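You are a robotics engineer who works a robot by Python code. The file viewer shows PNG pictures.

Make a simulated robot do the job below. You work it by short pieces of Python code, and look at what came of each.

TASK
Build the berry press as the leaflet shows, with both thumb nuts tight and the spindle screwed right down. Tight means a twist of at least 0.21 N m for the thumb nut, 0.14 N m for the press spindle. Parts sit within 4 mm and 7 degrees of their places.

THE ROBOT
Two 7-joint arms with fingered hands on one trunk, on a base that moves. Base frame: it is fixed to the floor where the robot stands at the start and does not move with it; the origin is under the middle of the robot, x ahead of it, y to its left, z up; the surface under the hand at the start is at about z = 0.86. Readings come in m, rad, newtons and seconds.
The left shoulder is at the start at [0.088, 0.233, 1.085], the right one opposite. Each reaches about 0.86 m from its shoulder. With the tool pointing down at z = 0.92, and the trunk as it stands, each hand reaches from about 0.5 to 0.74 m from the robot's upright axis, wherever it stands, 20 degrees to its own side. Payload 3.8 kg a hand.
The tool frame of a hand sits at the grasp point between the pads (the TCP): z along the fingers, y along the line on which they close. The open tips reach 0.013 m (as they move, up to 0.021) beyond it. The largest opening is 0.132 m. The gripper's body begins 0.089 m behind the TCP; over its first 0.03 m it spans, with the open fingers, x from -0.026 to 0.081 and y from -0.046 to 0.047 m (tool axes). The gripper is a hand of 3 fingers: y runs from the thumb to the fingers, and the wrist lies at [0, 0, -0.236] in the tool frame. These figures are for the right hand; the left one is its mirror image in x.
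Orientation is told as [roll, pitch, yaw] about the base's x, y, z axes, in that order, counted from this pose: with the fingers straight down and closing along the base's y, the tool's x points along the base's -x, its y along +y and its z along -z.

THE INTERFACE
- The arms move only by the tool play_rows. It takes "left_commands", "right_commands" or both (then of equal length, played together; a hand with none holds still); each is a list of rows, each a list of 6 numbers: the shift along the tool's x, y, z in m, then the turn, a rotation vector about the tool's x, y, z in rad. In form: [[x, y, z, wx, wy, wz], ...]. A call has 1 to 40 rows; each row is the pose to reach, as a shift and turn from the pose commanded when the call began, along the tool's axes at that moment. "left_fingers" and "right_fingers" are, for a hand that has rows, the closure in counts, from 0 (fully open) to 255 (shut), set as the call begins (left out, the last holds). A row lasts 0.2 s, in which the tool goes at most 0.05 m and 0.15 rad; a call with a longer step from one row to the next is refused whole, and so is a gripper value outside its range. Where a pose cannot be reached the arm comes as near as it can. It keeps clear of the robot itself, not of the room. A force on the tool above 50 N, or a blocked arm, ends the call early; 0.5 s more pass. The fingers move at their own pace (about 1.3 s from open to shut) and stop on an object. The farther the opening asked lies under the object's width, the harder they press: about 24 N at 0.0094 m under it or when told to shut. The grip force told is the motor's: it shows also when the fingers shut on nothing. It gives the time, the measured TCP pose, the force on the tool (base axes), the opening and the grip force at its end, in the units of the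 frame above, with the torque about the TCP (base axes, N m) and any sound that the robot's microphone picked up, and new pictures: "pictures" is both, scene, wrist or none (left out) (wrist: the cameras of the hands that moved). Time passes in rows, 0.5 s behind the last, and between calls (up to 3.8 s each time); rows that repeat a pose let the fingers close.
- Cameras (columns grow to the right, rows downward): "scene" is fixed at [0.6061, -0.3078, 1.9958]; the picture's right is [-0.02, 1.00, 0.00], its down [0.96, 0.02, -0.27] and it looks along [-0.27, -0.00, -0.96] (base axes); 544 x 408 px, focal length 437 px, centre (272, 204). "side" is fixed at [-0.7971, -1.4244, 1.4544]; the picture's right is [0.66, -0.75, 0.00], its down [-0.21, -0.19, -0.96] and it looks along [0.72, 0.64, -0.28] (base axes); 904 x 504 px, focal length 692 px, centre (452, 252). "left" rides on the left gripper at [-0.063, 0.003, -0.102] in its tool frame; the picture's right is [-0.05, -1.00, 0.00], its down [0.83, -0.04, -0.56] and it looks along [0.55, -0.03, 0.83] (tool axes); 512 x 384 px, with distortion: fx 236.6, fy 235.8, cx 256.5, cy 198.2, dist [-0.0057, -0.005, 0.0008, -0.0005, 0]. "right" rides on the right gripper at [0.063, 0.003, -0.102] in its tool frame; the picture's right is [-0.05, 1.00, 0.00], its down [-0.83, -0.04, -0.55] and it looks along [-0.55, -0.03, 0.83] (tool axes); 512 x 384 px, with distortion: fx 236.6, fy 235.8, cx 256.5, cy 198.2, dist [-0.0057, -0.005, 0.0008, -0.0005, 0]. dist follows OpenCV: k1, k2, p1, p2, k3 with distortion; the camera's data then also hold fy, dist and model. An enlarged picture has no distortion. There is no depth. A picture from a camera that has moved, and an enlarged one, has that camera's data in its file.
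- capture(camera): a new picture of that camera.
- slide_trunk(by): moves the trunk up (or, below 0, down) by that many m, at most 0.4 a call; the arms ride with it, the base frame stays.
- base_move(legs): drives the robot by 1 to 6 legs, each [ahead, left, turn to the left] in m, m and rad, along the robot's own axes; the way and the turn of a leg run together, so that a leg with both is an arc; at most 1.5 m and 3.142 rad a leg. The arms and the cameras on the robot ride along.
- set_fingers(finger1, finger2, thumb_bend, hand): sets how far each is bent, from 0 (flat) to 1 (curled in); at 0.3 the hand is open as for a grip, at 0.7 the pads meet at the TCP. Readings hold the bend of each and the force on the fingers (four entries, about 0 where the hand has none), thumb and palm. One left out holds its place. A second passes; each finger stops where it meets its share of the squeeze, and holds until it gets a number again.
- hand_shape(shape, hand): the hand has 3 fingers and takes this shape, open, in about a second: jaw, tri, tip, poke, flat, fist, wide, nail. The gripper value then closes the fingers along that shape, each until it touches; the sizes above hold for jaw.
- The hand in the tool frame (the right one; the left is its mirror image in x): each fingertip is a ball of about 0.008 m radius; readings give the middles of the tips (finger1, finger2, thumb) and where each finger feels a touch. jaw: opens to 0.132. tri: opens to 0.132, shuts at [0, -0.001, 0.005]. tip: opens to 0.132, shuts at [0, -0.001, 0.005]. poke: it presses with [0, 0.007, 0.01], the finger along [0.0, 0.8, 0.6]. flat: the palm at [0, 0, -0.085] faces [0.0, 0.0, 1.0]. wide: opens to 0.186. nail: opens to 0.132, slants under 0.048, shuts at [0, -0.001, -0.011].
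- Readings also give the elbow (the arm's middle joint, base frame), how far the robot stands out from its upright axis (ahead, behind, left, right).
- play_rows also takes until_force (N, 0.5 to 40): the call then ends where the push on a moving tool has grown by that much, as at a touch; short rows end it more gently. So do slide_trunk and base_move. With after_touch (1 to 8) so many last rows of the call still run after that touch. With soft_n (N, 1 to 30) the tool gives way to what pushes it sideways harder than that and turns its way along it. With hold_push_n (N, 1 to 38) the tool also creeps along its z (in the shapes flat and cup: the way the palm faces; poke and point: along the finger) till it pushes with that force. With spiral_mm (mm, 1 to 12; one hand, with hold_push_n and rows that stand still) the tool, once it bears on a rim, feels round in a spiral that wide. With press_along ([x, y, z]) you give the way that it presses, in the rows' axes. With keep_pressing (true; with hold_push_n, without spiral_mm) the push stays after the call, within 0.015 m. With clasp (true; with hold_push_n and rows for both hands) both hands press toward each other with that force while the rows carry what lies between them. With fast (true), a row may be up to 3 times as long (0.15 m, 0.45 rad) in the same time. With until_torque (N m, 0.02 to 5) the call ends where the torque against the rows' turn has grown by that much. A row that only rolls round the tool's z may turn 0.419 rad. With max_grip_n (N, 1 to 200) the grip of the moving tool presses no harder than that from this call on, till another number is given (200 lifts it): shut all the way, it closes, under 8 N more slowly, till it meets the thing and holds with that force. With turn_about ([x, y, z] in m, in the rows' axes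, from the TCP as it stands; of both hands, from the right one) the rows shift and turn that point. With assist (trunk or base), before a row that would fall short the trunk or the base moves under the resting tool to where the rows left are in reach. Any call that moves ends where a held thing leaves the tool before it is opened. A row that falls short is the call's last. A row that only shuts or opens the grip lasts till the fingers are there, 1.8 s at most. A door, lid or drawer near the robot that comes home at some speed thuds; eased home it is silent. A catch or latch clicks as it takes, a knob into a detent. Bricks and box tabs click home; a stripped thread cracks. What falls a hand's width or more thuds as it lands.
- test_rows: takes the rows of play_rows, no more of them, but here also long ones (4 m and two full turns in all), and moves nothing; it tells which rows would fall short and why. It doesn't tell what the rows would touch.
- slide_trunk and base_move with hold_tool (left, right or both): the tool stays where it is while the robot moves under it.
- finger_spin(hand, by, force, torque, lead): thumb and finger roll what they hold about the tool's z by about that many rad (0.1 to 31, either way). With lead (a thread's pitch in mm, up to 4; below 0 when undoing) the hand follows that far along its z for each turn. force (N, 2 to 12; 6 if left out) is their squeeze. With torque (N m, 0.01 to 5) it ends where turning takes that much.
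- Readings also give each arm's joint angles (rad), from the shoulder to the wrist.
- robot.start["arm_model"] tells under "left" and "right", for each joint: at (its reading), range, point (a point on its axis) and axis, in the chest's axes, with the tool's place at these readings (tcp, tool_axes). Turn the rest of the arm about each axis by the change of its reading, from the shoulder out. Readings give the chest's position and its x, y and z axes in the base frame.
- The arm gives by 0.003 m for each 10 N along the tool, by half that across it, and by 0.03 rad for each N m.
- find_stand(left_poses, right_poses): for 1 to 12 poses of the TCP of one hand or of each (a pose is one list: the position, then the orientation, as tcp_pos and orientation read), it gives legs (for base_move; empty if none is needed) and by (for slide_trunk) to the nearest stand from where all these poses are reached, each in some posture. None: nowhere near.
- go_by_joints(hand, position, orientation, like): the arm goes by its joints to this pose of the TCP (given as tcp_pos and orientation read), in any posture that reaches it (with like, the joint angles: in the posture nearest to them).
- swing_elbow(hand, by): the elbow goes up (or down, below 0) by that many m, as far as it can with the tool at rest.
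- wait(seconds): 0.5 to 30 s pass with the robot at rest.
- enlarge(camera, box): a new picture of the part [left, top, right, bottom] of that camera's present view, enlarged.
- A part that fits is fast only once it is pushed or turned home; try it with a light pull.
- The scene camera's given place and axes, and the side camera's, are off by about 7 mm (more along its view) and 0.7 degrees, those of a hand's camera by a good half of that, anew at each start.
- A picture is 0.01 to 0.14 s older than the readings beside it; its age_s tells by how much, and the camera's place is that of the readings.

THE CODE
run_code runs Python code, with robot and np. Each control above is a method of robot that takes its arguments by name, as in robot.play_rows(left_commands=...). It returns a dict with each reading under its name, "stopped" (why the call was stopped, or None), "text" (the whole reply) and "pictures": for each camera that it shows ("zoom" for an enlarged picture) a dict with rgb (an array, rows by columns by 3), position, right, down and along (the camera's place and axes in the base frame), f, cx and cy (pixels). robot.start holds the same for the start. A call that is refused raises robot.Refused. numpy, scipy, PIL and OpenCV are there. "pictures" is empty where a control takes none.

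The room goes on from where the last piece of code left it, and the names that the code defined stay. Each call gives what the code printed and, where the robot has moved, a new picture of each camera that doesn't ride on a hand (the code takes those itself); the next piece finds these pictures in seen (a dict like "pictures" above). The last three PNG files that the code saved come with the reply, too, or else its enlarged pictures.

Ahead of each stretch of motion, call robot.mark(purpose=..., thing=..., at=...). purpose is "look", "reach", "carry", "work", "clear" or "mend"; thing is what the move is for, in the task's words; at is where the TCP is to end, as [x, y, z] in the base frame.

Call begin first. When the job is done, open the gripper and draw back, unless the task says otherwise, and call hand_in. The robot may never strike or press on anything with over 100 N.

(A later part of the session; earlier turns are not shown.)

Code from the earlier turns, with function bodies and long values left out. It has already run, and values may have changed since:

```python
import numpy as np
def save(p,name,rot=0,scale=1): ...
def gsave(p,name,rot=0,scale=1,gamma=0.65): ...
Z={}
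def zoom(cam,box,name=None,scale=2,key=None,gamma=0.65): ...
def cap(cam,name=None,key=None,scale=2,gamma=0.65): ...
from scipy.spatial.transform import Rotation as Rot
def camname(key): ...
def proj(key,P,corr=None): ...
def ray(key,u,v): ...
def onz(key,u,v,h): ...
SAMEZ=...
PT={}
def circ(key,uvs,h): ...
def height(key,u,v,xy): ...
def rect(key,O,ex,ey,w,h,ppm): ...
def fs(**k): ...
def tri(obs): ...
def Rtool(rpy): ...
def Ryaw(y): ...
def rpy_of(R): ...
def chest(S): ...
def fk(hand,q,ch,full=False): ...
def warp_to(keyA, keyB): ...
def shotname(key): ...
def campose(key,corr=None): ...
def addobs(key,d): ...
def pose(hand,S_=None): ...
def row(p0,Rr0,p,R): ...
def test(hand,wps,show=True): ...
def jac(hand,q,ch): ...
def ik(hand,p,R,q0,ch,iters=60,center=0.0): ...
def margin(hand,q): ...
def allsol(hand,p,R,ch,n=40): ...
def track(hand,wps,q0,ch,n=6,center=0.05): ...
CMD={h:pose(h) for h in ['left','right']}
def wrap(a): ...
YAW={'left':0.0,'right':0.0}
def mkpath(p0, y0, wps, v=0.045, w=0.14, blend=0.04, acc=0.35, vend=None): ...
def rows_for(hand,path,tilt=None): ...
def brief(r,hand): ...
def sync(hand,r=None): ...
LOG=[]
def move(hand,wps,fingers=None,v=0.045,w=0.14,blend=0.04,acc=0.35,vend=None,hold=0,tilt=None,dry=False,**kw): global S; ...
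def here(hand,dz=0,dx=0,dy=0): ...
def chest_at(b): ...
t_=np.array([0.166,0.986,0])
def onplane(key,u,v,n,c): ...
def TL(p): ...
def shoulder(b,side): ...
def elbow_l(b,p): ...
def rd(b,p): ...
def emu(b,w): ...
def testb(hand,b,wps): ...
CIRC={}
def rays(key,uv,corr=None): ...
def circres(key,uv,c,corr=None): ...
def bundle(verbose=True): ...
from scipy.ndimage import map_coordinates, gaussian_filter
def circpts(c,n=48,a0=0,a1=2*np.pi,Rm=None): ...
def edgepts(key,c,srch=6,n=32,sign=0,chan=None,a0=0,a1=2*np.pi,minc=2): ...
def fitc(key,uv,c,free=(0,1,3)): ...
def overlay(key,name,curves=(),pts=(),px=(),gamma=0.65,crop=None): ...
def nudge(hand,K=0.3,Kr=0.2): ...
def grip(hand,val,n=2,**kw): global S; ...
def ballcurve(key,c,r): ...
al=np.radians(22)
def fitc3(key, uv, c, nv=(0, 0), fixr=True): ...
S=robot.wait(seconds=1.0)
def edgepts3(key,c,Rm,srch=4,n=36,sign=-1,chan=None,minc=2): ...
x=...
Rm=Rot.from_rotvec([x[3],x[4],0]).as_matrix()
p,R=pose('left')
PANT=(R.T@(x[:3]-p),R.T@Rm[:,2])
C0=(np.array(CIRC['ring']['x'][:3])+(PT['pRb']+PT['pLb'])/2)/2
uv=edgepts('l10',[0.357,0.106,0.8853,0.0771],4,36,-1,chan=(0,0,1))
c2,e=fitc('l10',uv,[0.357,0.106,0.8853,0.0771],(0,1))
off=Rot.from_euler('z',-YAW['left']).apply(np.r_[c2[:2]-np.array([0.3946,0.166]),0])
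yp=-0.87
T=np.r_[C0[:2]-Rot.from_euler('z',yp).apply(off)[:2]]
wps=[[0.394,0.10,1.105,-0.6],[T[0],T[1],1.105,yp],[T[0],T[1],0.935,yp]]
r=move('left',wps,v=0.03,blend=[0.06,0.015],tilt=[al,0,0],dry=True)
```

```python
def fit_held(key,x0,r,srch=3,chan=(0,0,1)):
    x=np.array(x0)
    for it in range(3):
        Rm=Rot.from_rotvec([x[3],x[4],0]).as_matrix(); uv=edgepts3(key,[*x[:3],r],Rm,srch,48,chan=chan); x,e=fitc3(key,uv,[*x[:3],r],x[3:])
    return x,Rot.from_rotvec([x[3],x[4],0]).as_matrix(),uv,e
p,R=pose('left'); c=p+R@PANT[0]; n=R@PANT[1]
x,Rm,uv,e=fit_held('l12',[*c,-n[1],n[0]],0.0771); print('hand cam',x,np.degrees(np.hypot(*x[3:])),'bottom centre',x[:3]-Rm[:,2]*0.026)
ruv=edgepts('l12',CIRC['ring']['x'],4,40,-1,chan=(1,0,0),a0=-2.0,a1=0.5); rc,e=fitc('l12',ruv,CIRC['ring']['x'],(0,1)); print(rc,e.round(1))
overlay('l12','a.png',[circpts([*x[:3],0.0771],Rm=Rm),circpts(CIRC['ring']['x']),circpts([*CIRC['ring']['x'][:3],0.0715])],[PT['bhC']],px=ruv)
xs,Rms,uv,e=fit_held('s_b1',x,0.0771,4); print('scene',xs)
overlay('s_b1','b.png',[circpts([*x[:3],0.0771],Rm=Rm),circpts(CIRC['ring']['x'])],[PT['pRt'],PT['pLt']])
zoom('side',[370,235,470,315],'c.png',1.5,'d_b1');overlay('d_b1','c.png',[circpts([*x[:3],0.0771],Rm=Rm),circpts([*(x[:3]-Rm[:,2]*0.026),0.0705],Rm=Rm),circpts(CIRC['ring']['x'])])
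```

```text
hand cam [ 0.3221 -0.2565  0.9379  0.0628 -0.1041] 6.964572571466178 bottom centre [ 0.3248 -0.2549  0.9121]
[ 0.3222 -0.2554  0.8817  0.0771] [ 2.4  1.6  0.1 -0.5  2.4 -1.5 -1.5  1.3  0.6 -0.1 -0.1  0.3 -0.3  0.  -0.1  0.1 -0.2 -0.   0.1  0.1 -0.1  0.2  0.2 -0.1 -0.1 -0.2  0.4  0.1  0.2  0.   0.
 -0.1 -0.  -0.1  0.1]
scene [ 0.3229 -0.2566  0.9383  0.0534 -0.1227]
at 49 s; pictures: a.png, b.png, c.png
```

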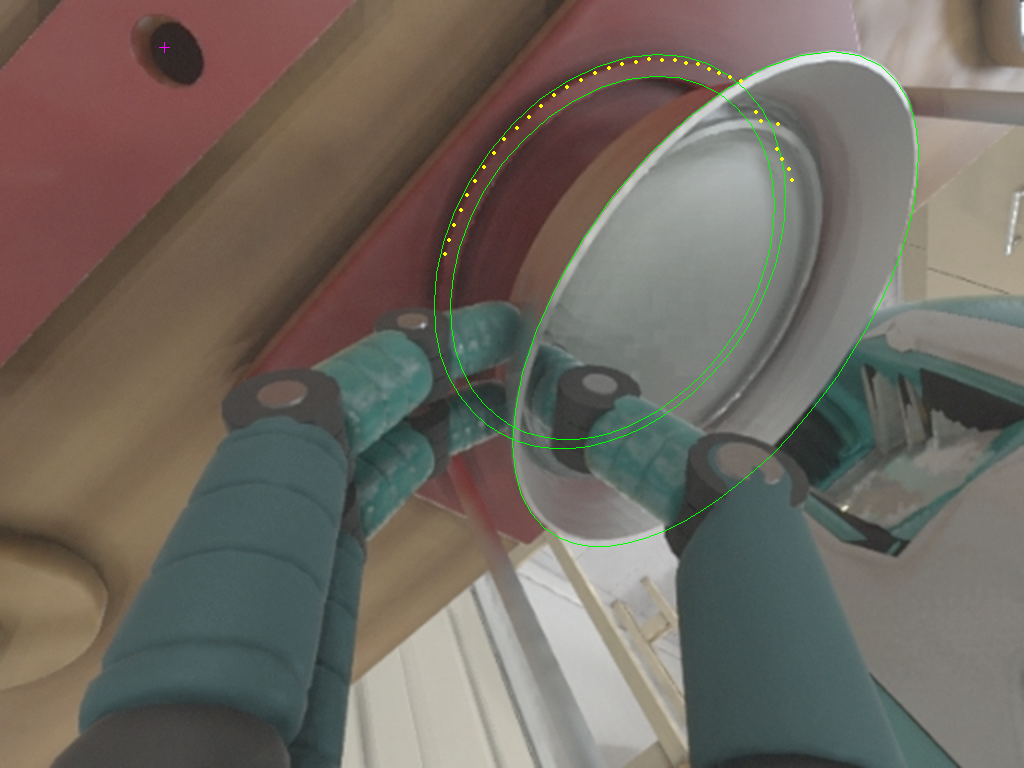

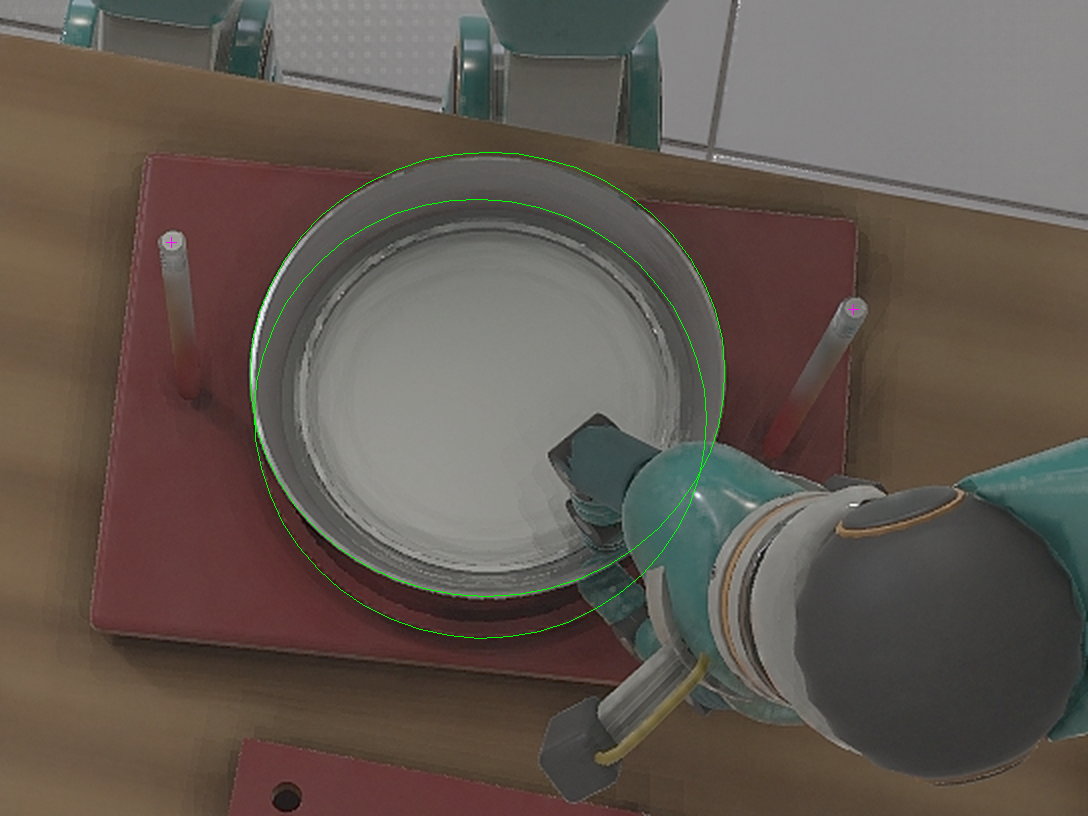

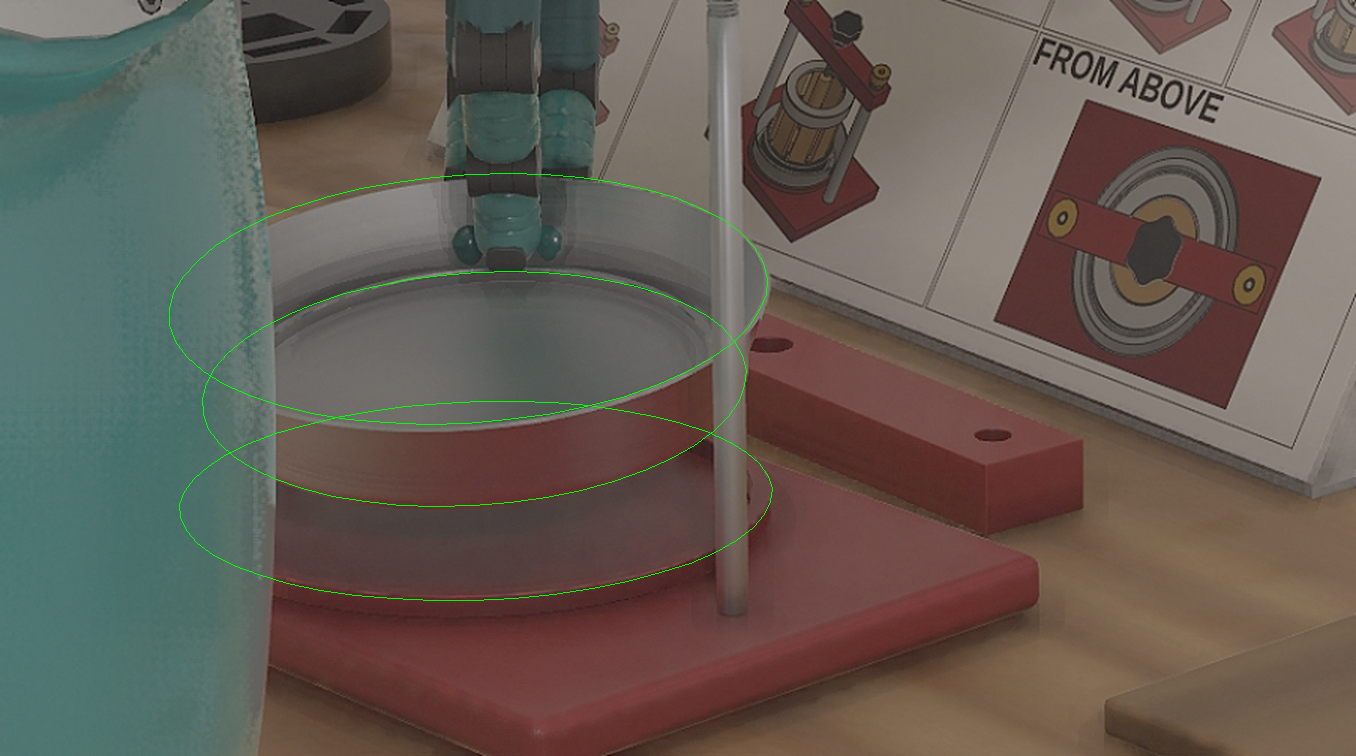

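```python
T2=CMD['left'][0][:2]+[-0.0007,0.0009]
move('left',[[T2[0],T2[1],0.915,yp],[T2[0],T2[1],0.895,yp]],v=0.006,blend=0.005,tilt=[al,0,0],until_force=6)
cap('left','a.png','l13'); zoom('scene',[235,165,375,270],'b.png',2,'s_b2'); zoom('side',[370,235,470,315],'c.png',1.5,'d_b2')
cc=[*CIRC['ring']['x'][:2],0.9043,0.0771]
xs,Rms,uv,e=fit_held('s_b2',[*cc[:3],0,0],0.0771,5); print('scene',xs)
xs,Rms,uv,e=fit_held('l13',[*cc[:3],0,0],0.0771,5); print('hand',xs)
overlay('d_b2','c.png',[circpts(cc)]); overlay('s_b2','b.png',[circpts(cc)])
```

```text
t 51.6 stop: stopped in row 9 (left hand): the force on the tool changed by as much as was asked; the commanded pose now lies on the row's line, as far along as the tool got | pos [ 0.38   -0.2113  0.8983] rpy [-0.388, 0.002, -0.867] F [1.2, -0.2, 0.1] T [0.02, 0.01, 0.02] gap 0.0001 grip 23.3
    left_touch : [[-0.0099, 0.0011, 0.0053], [0.0106, 0.0023, 0.007], [0.0008, -0.001, 0.0028]]
    left joints allow a turn about the tool's z of : [1.745, -4.363]
    stops so far : 1
    stopped in row 9 (left hand) : the force on the tool changed by as much as was asked; the commanded pose now lies on the row's line, as far along as the tool got
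scene [ 0.3238 -0.2562  0.9075  0.0148 -0.0363]
hand [ 0.3227 -0.2554  0.9057  0.0137 -0.0323]
at 52 s; pictures: scene, side, a.png, c.png, b.png
```

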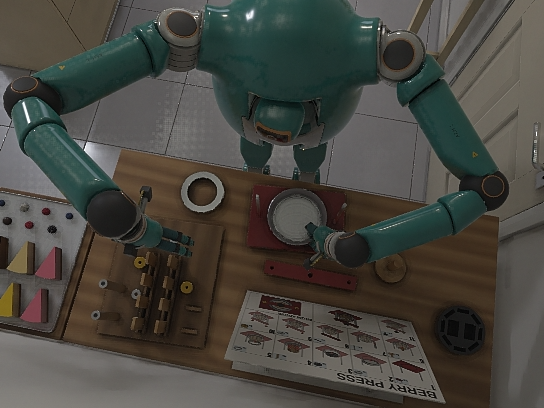

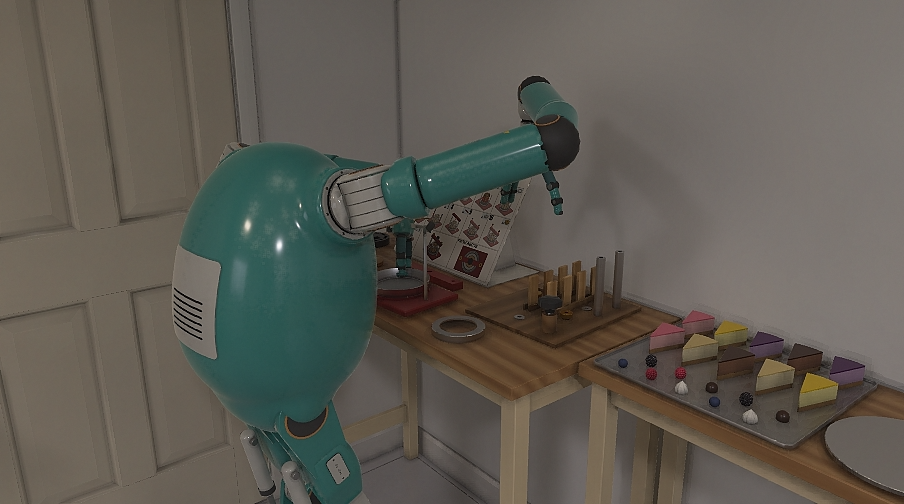

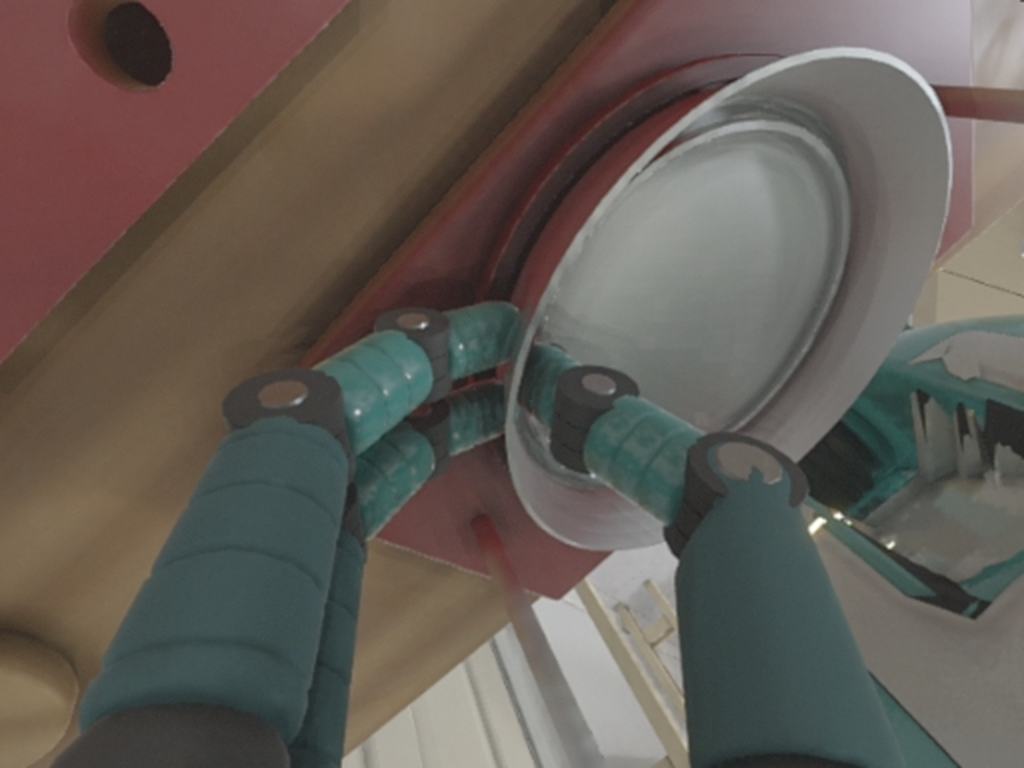

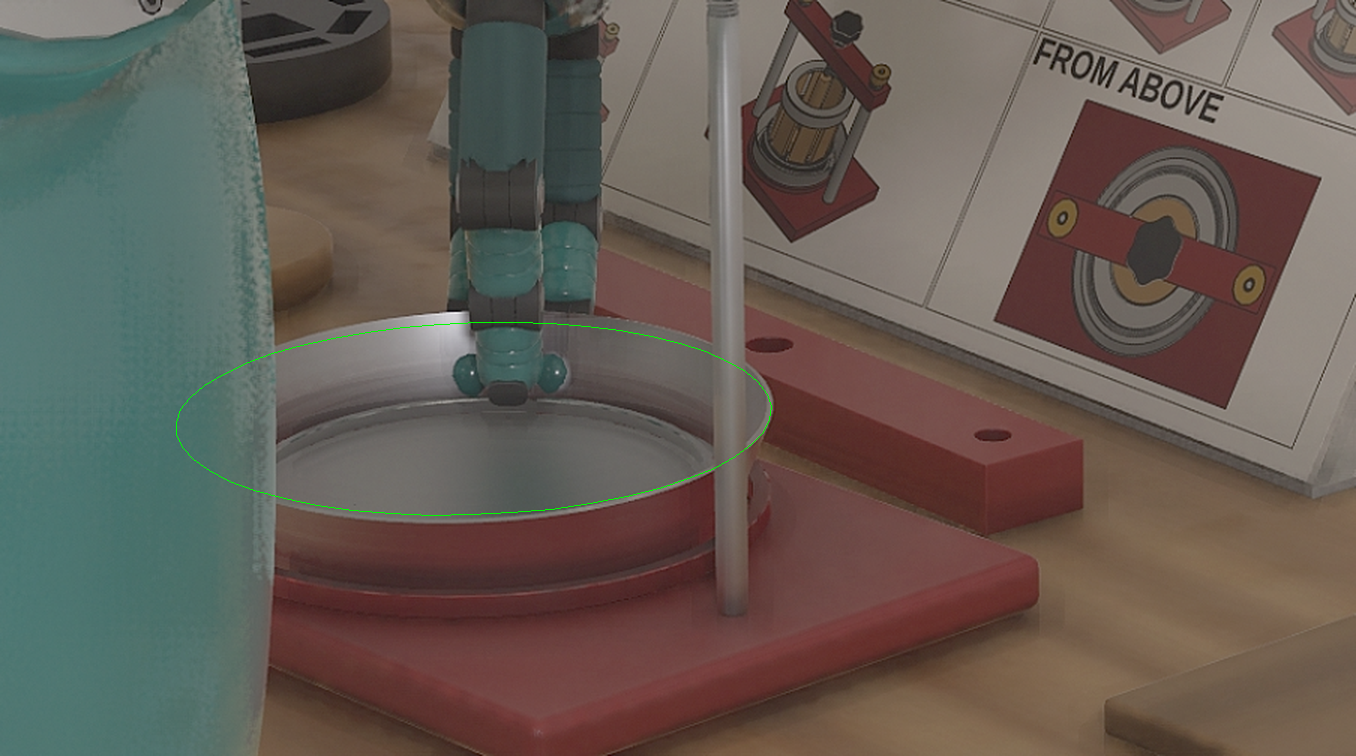

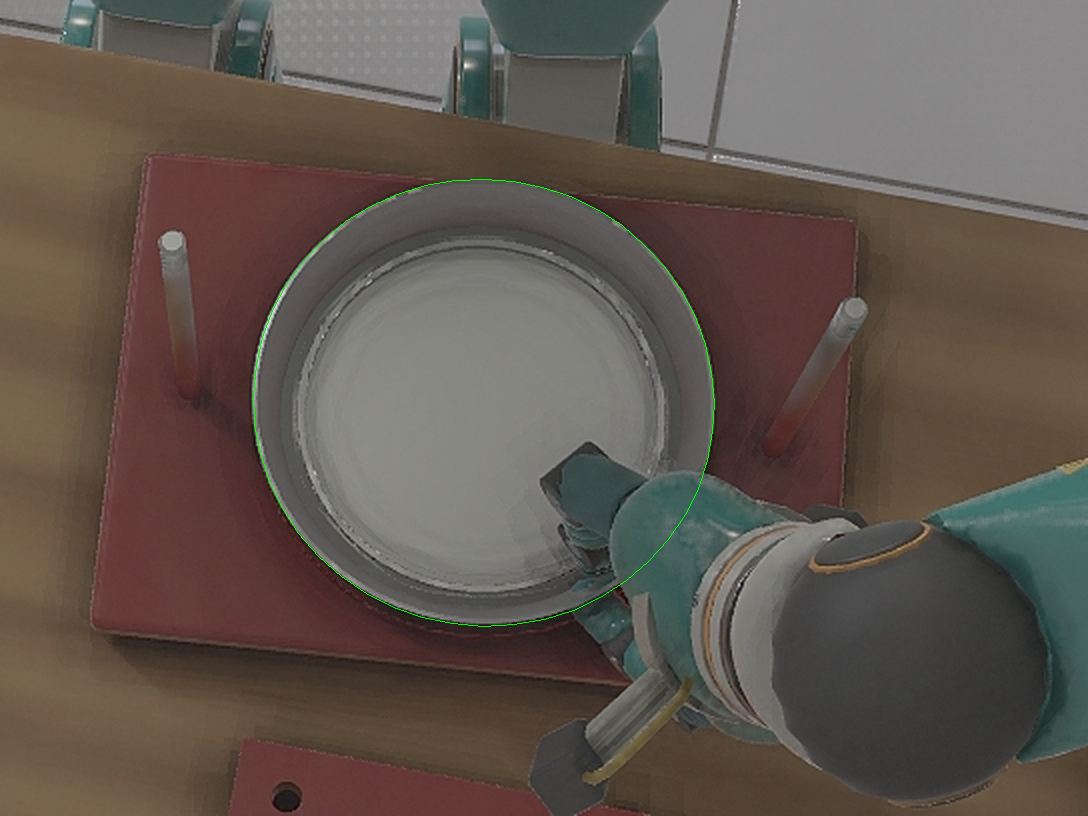

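```python
robot.mark(purpose='clear',thing='juice pan',at=list(CMD['left'][0]+[0,0,0.1]))
move('left',[here('left',0.001)],fingers=234,tilt=[al,0,0],hold=3)
p=CMD['left'][0]; up=-CMD['left'][1][:,2]
move('left',[[*(p+up*0.03),yp],[0.41,-0.17,1.02,-0.7]],v=0.03,blend=0.02,tilt=[0,0,0])
cap('left','a.png','l14'); zoom('scene',[235,165,375,270],'b.png',2,'s_b3'); zoom('side',[370,235,470,315],'c.png',1.5,'d_b3')
xs,Rms,uv,e=fit_held('s_b3',[*cc[:3],0,0],0.0771,5); print('scene',xs)
overlay('d_b3','c.png',[circpts(cc)]); overlay('s_b3','b.png',[circpts(cc)])
def toolpt(key,u,v,xt,p,R):
    o,d=ray(key,u,v); o=R.T@(o-p); d=R.T@d; return o+d*(xt-o[0])/d[0]
print(S['left_fingertips'])
```

```text
t 52.9 stop: None | pos [ 0.38   -0.2108  0.8988] rpy [-0.38, -0.003, -0.869] F [0.6, 1.0, -0.2] T [0.0, -0.01, -0.02] gap 0.0193 grip 0.1
    left joints allow a turn about the tool's z of : [1.745, -4.363]
    stops so far : 1
   err mm [ 0.   0.5 -0.5] mrad [ 0. -5. -2.] q [1.319, 0.972, -1.204, 1.864, -1.354, 1.356, -1.258]
 t 54.8 stop: None | pos [ 0.4063 -0.1722  1.0205] rpy [0.001, -0.007, -0.708] F [-0.6, -0.2, 0.6] T [-0.03, 0.02, -0.01] gap 0.016 grip 0.2
    left joints allow a turn about the tool's z of : [2.094, -3.84]
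    stops so far : 1
   err mm [-3.7 -2.2  0.5] mrad [-4. -6. -8.] q [1.614, 1.075, -1.166, 2.016, -1.412, 1.614, -0.902]
scene [ 0.323  -0.2568  0.9048 -0.0017 -0.0046]
[[-0.0118, 0.0157, 0.0045], [0.0118, 0.0157, 0.0058], [0.0001, -0.0148, 0.0039]]
at 55 s; pictures: scene, side, a.png, c.png, b.png
```

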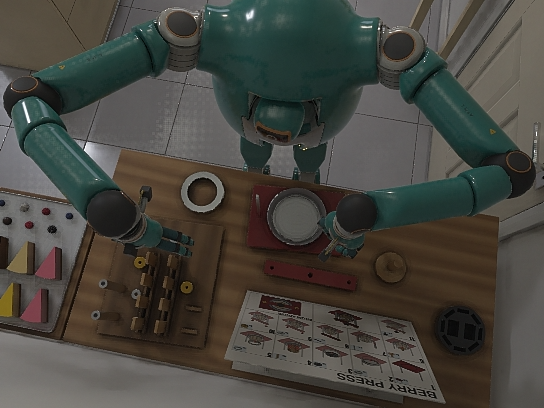

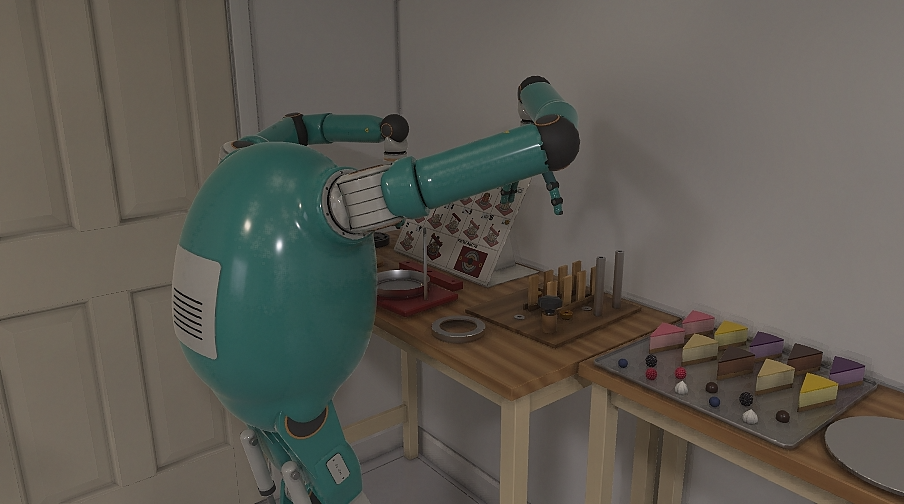

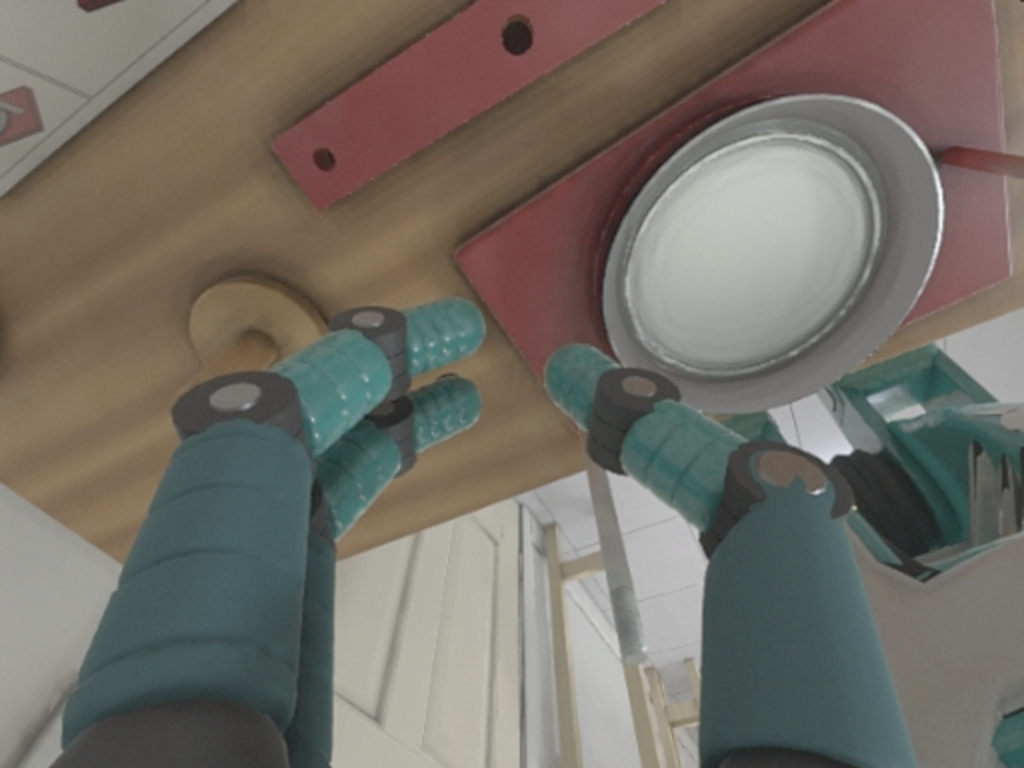

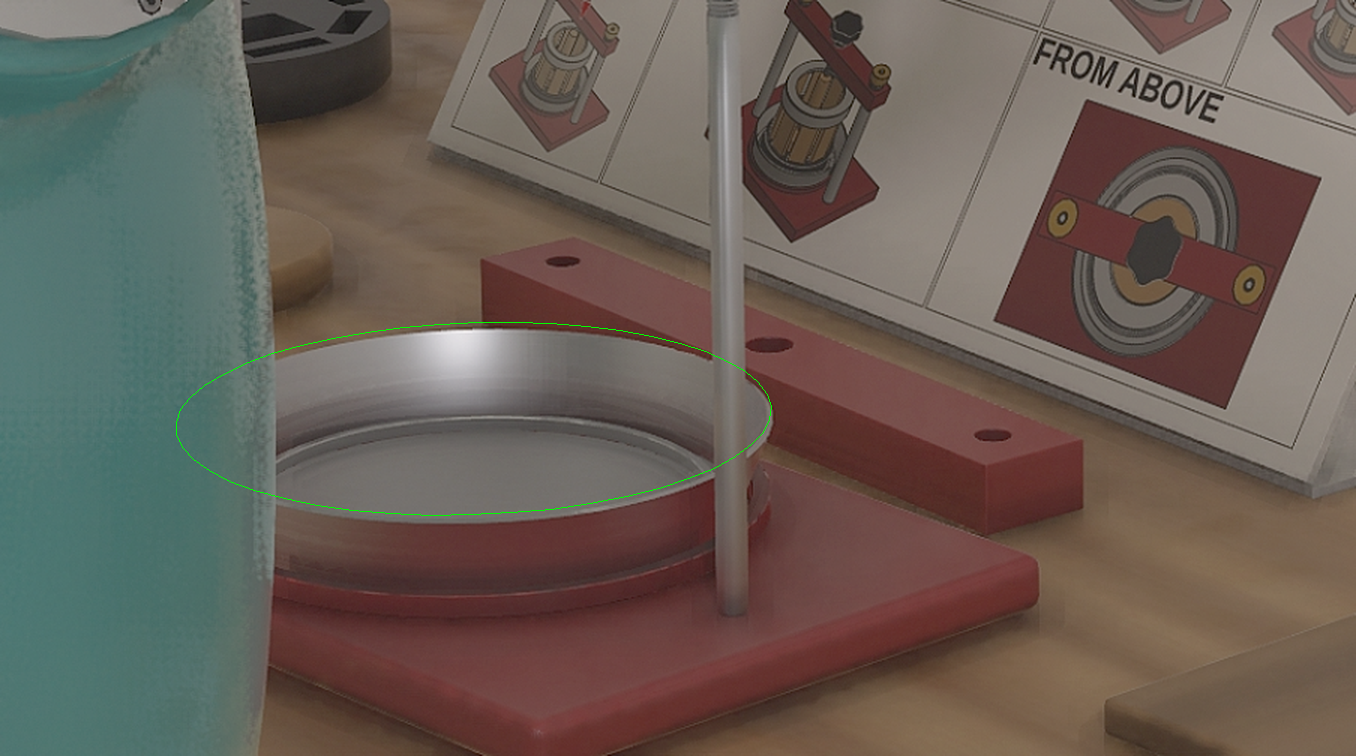

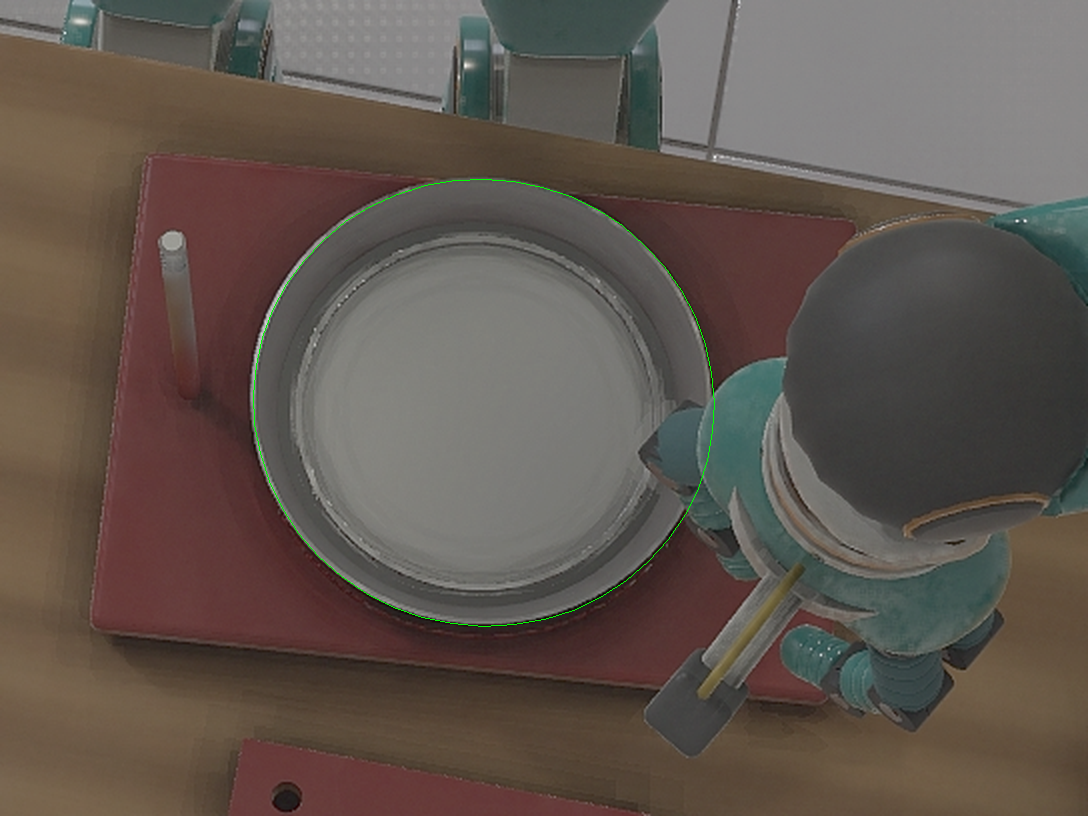

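```python
p,R=pose('left')
for nme,uv,xt in [('f1 DIP',(368,318),-0.0118-0.0095),('f1 PIP',(233,397),-0.0118-0.011),('th DIP',(638,385),-0.0105),('th PIP',(792,472),-0.012),('f1 tip',(457,327),-0.0118),('th tip',(576,375),0),('f2 tip',(454,402),0.0118)]:
    print(nme,toolpt('l14',*uv,xt,p,R))
# Kalman filter for the commanded pose
PCOV={h:np.diag([0.001**2]*3+[0.003**2]*3) for h in ['left','right']}
RM=np.diag([0.001**2]*3+[0.0033**2]*3)
def kf(hand,delta=np.zeros(3),meas=True):
    F=np.eye(6); F[:3,3:]=-np.array([[0,-delta[2],delta[1]],[delta[2],0,-delta[0]],[-delta[1],delta[0],0]])
    P=F@PCOV[hand]@F.T+np.diag([0.0001**2]*3+[0.0002**2]*3)
    if meas:
        p,R=pose(hand); p0,Rr0=CMD[hand]; y=np.r_[p-p0,Rot.from_matrix(R@Rr0.T).as_rotvec()]
        K=P@np.linalg.inv(P+RM); d=K@y; P=(np.eye(6)-K)@P
        CMD[hand]=(p0+d[:3],Rot.from_rotvec(d[3:]).as_matrix()@Rr0)
    PCOV[hand]=P
def move(hand,wps,fingers=None,v=0.045,w=0.14,blend=0.04,acc=0.35,vend=None,hold=0,tilt=None,dry=False,meas=True,**kw):
    global S
    path=mkpath(CMD[hand][0],YAW[hand],wps,v,w,blend,acc,vend); path+= [path[-1]]*hold
    rows,out=rows_for(hand,path,tilt)
    if dry:
        r=robot.test_rows(**{hand+'_commands':rows[:40]}); print(len(rows),r['text'].split('\n')[0]); return 'every row' in r['text']
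    assert len(rows)<=40,len(rows)
    a={hand+'_commands':rows}
    if fingers is not None: a[hand+'_fingers']=int(fingers)
    p0=CMD[hand][0].copy()
    r=robot.play_rows(**a,**kw); S=r; brief(r,hand)
    err=np.array(r[hand+'_tcp_pos'])-out[-1][0]
    if r['stopped'] and "row's line" in r['stopped']:
        P=np.array([p0]+[o[0] for o in out]); pm=np.array(r[hand+'_tcp_pos']); best=None
        for i in range(len(P)-1):
            d=P[i+1]-P[i]; t=np.clip((pm-P[i])@d/max(d@d,1e-12),0,1); q=P[i]+t*d
            if best is None or np.linalg.norm(q-pm)<best[0]: best=(np.linalg.norm(q-pm),q,i,d)
        CMD[hand]=(best[1],out[best[2]][1]); YAW[hand]=path[best[2]][3]; d=best[3]/max(np.linalg.norm(best[3]),1e-9)
        PCOV[hand][:3,:3]+=np.outer(d,d)*0.0012**2
    elif r['stopped'] or any('short' in k for k in r) or any(k in kw for k in('hold_push_n','soft_n')):
        sync(hand,r); PCOV[hand]=RM*1.5
    else:
        CMD[hand]=out[-1]; YAW[hand]=path[-1][3]
        er=Rot.from_matrix(pose(hand,r)[1]@out[-1][1].T).as_rotvec()
        print('   err mm',(err*1000).round(1),'mrad',(er*1000).round(0),'q',r[hand+'_joint angles']); LOG.append((hand,err,er))
        kf(hand,out[-1][0]-p0,meas and np.linalg.norm(r[hand+'_force'])<4)
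    return r
def brief(r,hand):
    print(' t',r.get('time'),'stop:',r['stopped'],'| pos',np.array(r[hand+'_tcp_pos']),'rpy',r[hand+'_orientation'],'F',r.get(hand+'_mean force',r[hand+'_force']),'T',r[hand+'_ft_torque'],'gap',r[hand+'_finger_gap'],'grip',r[hand+'_gripper_force'])
    std={'stopped','text','time','pictures','trunk travel left (down, up)','robot x, y, heading','stands out','chest position','chest axes','stops so far'}
    for k,v in r.items():
        if k not in std and 'joints allow' not in k and not k.startswith('stopped in') and not any(k==h+'_'+s for h in('left','right') for s in ['tcp_pos','orientation','force','mean force','ft_torque','finger_gap','gripper_force','shape','bend','finger forces','fingertips','joint angles','elbow']): print('   ',k,':',v)
PCOV['left']=RM*1.5; kf('left')
addobs('l14',{'bhL':(324,159),'bhC':(517,34)}); addobs('l12',{'bhC':(167,50)})
xh,_,uv,e=fit_held('l14',[*cc[:3],0,0],0.0771,6); print(xh)
CIRC['pan1']={'x':[0.323,-0.2568,0.903,0.0771],'obs':{'l14':uv[np.abs(e)<0.3],'s_b3':edgepts('s_b3',[0.323,-0.2568,0.9045,0.0771],3,24,-1,chan=(0,0,1),a0=1.9,a1=6.6),'d_b3':[(300,349),(490,328),(680,350),(773,415),(640,497),(450,524),(300,506)]}}
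bundle(['pan1','ring','disc0','pRt','pLt','pRb','pl0','plt'])
```

```text
f1 DIP [-0.0213  0.034  -0.0129]
f1 PIP [-0.0228  0.0449 -0.0447]
th DIP [-0.0105 -0.0225 -0.016 ]
th PIP [-0.012  -0.0419 -0.0433]
f1 tip [-0.0118  0.0179  0.0048]
th tip [ 0.     -0.0129  0.0044]
f2 tip [0.0118 0.0192 0.0064]
[ 0.3224 -0.2548  0.9036 -0.0053  0.0045]
pRt [ 0.3153 -0.3546  1.0532] [1.3 1.3 2.2]
pLt [ 0.3326 -0.1551  1.0533] [1.2 1.2 2.2]
pRb [ 0.3153 -0.3547  0.8791] [1.3 1.3 2.3]
plt [ 0.4469 -0.01    0.9444] [1.3 1.3 2.3]
disc0 [0.6014 0.1523 0.8816 0.0586] [1.3 1.5 2.4 0.3]
ring [ 0.324  -0.2552  0.8828  0.077 ] [1.2 1.2 2.3 0.3]
pl0 [ 0.4479 -0.0114  0.8739  0.0392] [1.2 1.2 2.3 0.2]
pan1 [ 0.323  -0.2563  0.9047  0.0771] [1.2 1.2 2.2 0.3]
scene [-0.0053 -0.0079 -0.0091  0.0042 -0.0025  0.0017] [2.3 2.7 2.7 2.3 1.8 1.9]
side [-0.0033 -0.0029  0.0045 -0.0026  0.0034  0.0067] [3.6 2.9 4.2 1.2 1.9 1.2]
left [-0.0011 -0.0007 -0.0001  0.0008  0.0005 -0.0051] [1.2 1.4 2.  3.2 2.3 2.5]
right [ 0.0001  0.0009  0.0017  0.0069 -0.0053 -0.001 ] [1.5 1.9 1.8 2.8 2.5 2.3]
{'r2': [0.1, 0.4, 0.3, -0.7, 0.2, -0.3], 'l4': [-0.2, 0.4, -0.3, -0.7, -0.4, -0.1], 'l12': [-0.2, 0.1, -0.1, -0.1, -0.3, -0.3], 'l14': [0.7, -0.5, -0.0, 0.9, 1.3, 0.2]}
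cost 49.23276957658085
at 55 s; pictures: none, as the robot has not moved
```

```python
DISC=np.array([0.6012,0.1523])
robot.mark(purpose='reach',thing='slotted floor disc',at=[DISC[0],DISC[1],0.878])
S=robot.hand_shape(shape='tip',hand='left'); print(S['left_fingertips'],S['left_finger_gap'],S['left_bend'])
ydisc=np.radians(-11.1)
wps=[[0.50,0.0,1.03,-0.4],[DISC[0],DISC[1],1.0,ydisc],[DISC[0],DISC[1],0.935,ydisc]]
print(move('left',wps,dry=True))
cap('left','a.png','l15')
```

```text
[[-0.0118, 0.0733, 0.0067], [0.0121, 0.0716, 0.0052], [0.0005, -0.0741, 0.0053]] 0.1316 [0.31, 0.31, 0.32]
12 every row is in reach
True
at 56 s; pictures: scene, side, a.png
```

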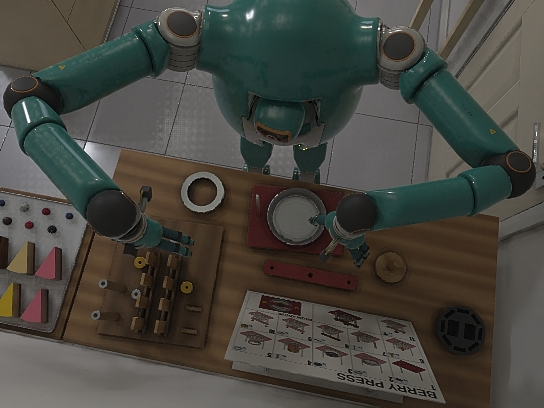

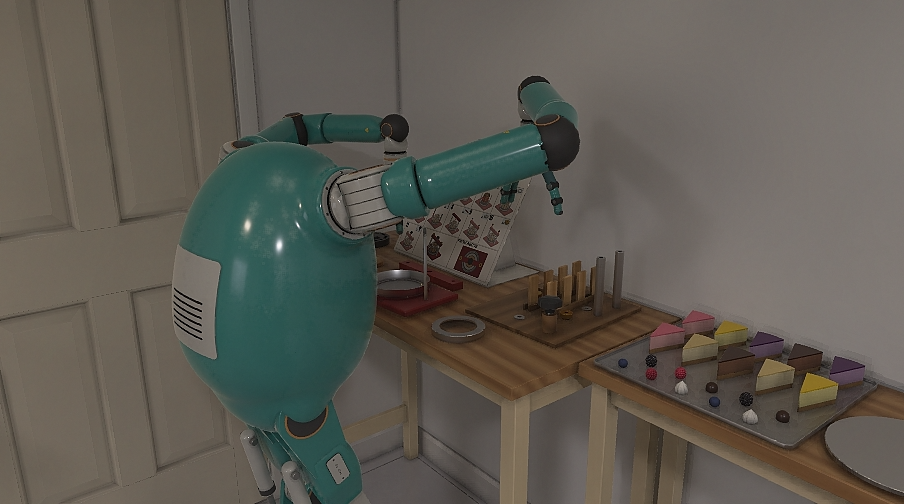

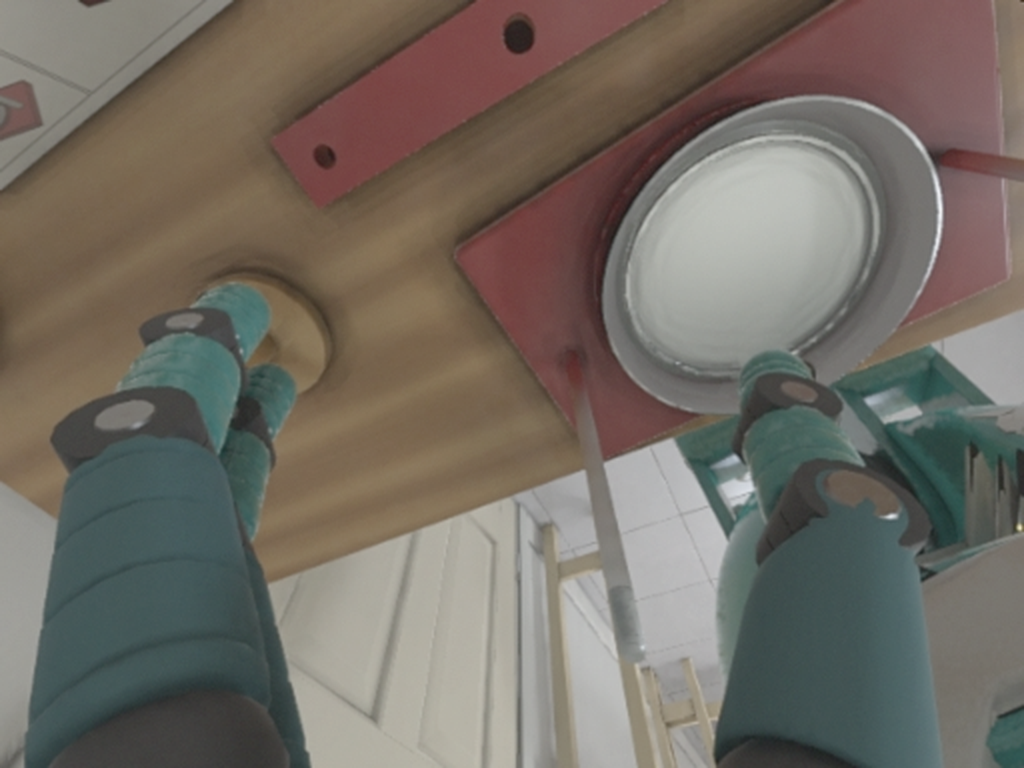

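```python
move('left',wps,fingers=209)
print(S['left_fingertips'],np.array(S['left_elbow'])@t_)
cap('left','a.png','l16'); zoom('left',[170,20,350,215],'b.png',2,'l16_d')
```

```text
t 58.4 stop: None | pos [0.6016 0.1535 0.9355] rpy [0.001, 0.001, -0.191] F [-0.3, 1.1, -0.2] T [-0.03, 0.0, 0.03] gap 0.0244 grip 0.1
   err mm [0.4 1.2 0.5] mrad [1. 1. 3.] q [1.395, 1.122, -1.211, 0.826, -1.515, 1.513, -1.691]
[[-0.0111, 0.0195, 0.005], [0.0119, 0.0197, 0.0043], [0.0001, -0.0215, 0.0044]] 0.192365
at 58 s; pictures: scene, side, a.png, b.png
```

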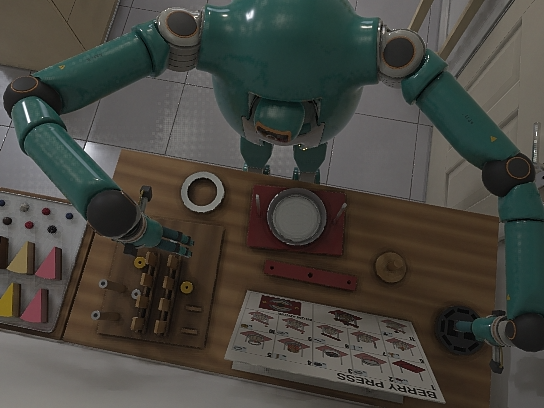

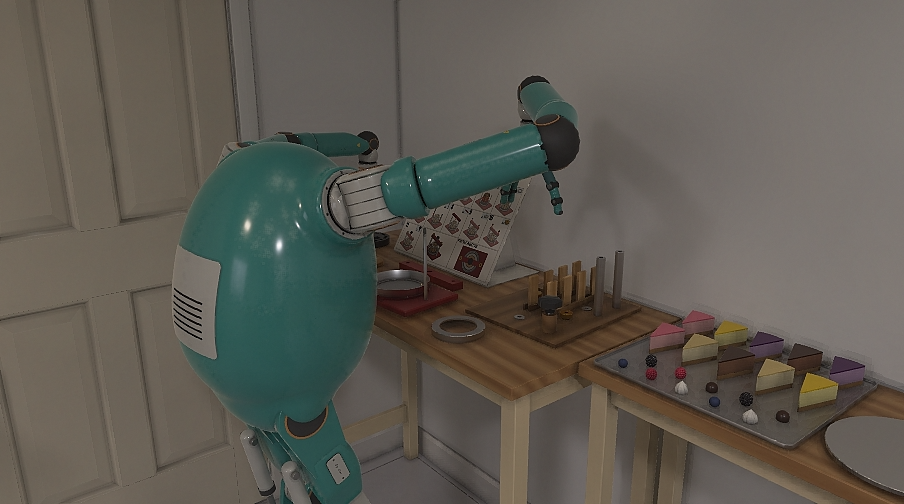

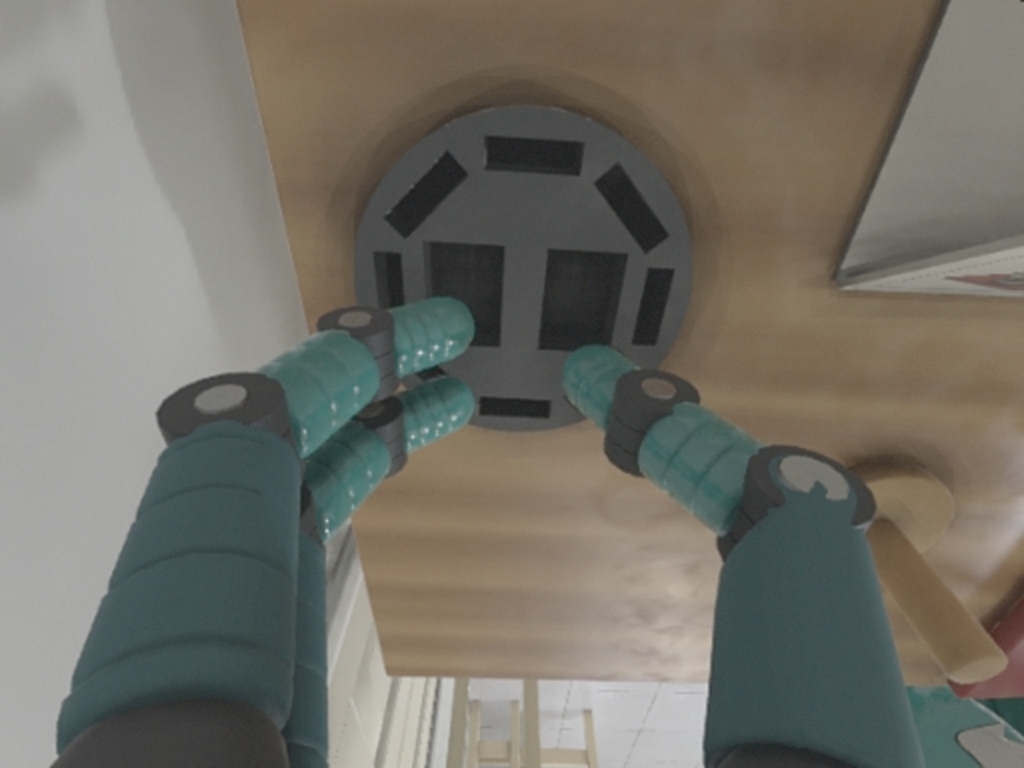

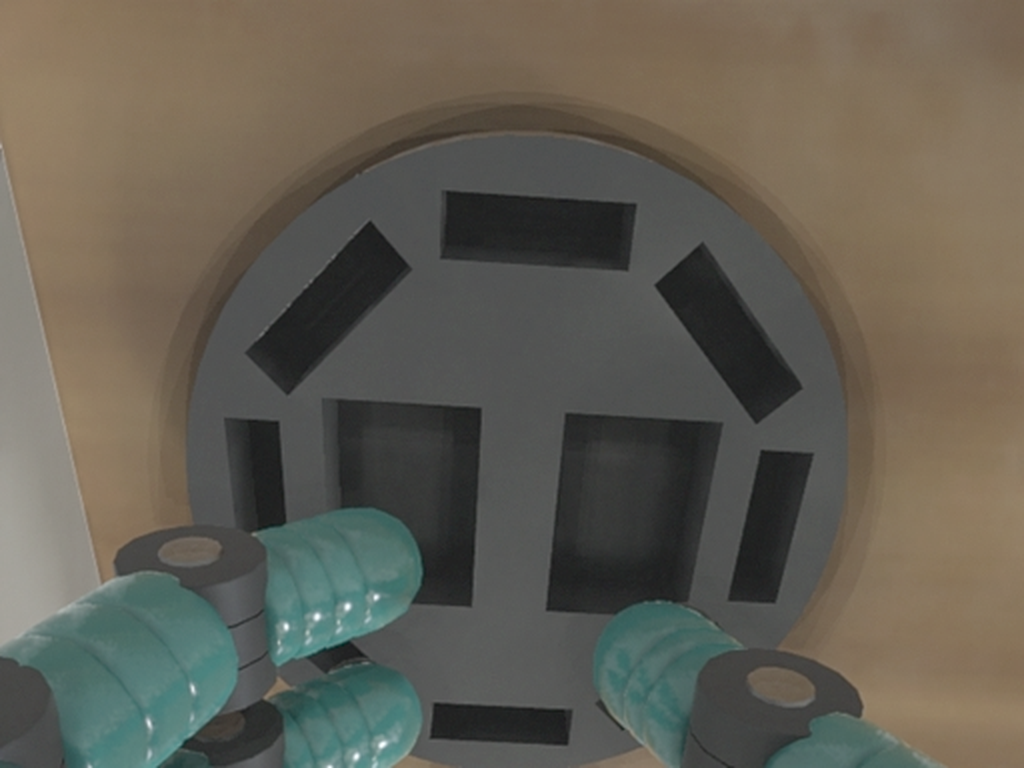

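```python
addobs('l16_d',{'dk1':(322,398),'dk2':(482,407),'dk3':(565,413),'dk4':(723,422),'dk5':(546,610),'dk6':(443,191),'dk7':(637,204),'dk8':(431,703),'dk9':(573,709)})
addobs('s_floor',{'dk1':(650,607),'dk2':(530,581),'dk3':(468,567),'dk4':(348,541),'dk5':(483,398),'dk6':(551,733),'dk7':(420,704),'dk8':(591,279),'dk9':(463,252)})
SAMEZ.append(['dk%d'%i for i in range(1,10)])
CIRC['disc0']['obs']['l16_d']=[(187,450),(240,285),(530,136),(790,262),(848,455),(800,625)]
bundle(['disc0','dk1','dk5','ring','pRb'])
for nme,uv,xt in [('f1 DIP',(872,325),0.0213),('f1 PIP',(938,422),0.0228),('th DIP',(190,399),0.0105),('th PIP',(152,498),0.012)]:
    print(nme,toolpt('r0',*uv,xt,*pose('right',robot.start)))
```

```text
pRb [ 0.3155 -0.355   0.8799] [1.3 1.2 2.3]
dk1 [0.6256 0.1822 0.8807] [1.3 1.3 2.4]
dk5 [0.5805 0.149  0.8808] [1.2 1.3 2.4]
disc0 [0.6009 0.1517 0.8823 0.0585] [1.2 1.3 2.3 0.2]
ring [ 0.3241 -0.2556  0.8835  0.0769] [1.2 1.2 2.3 0.3]
  res dk8 l16_d [-0.1 29.9] mm [-0.   6.3]
  res dk9 l16_d [-1.6 30.3] mm [-0.3  6.4]
scene [-0.0055 -0.0078 -0.0085  0.0043 -0.0027  0.0013] [2.3 2.7 2.7 2.2 1.7 1.6]
side [-0.002  -0.0033  0.0062 -0.0026  0.0028  0.0066] [3.2 3.  4.  1.2 1.7 1.2]
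left [-0.0007 -0.001  -0.0009 -0.0014  0.0007 -0.0052] [1.2 1.4 2.  3.2 2.3 2.3]
right [-0.0002  0.0012  0.0016  0.007  -0.0049 -0.0013] [1.4 1.9 1.8 2.8 2.4 2.2]
{'l4': [-0.0, 0.3, -0.2, -0.5, -0.1, -0.0], 'l12': [-0.2, 0.3, 0.0, -0.3, -0.2, -0.3], 'l14': [0.6, -0.5, 0.0, 1.0, 1.1, 0.0], 'l16': [-0.3, -0.3, -0.9, -0.5, -0.6, 0.2]}
cost 94.03937112420894
f1 DIP [ 0.0213  0.0667 -0.0218]
f1 PIP [ 0.0228  0.055  -0.0534]
th DIP [ 0.0105 -0.0675 -0.0199]
th PIP [ 0.012  -0.0546 -0.0506]
at 58 s; pictures: none, as the robot has not moved
```

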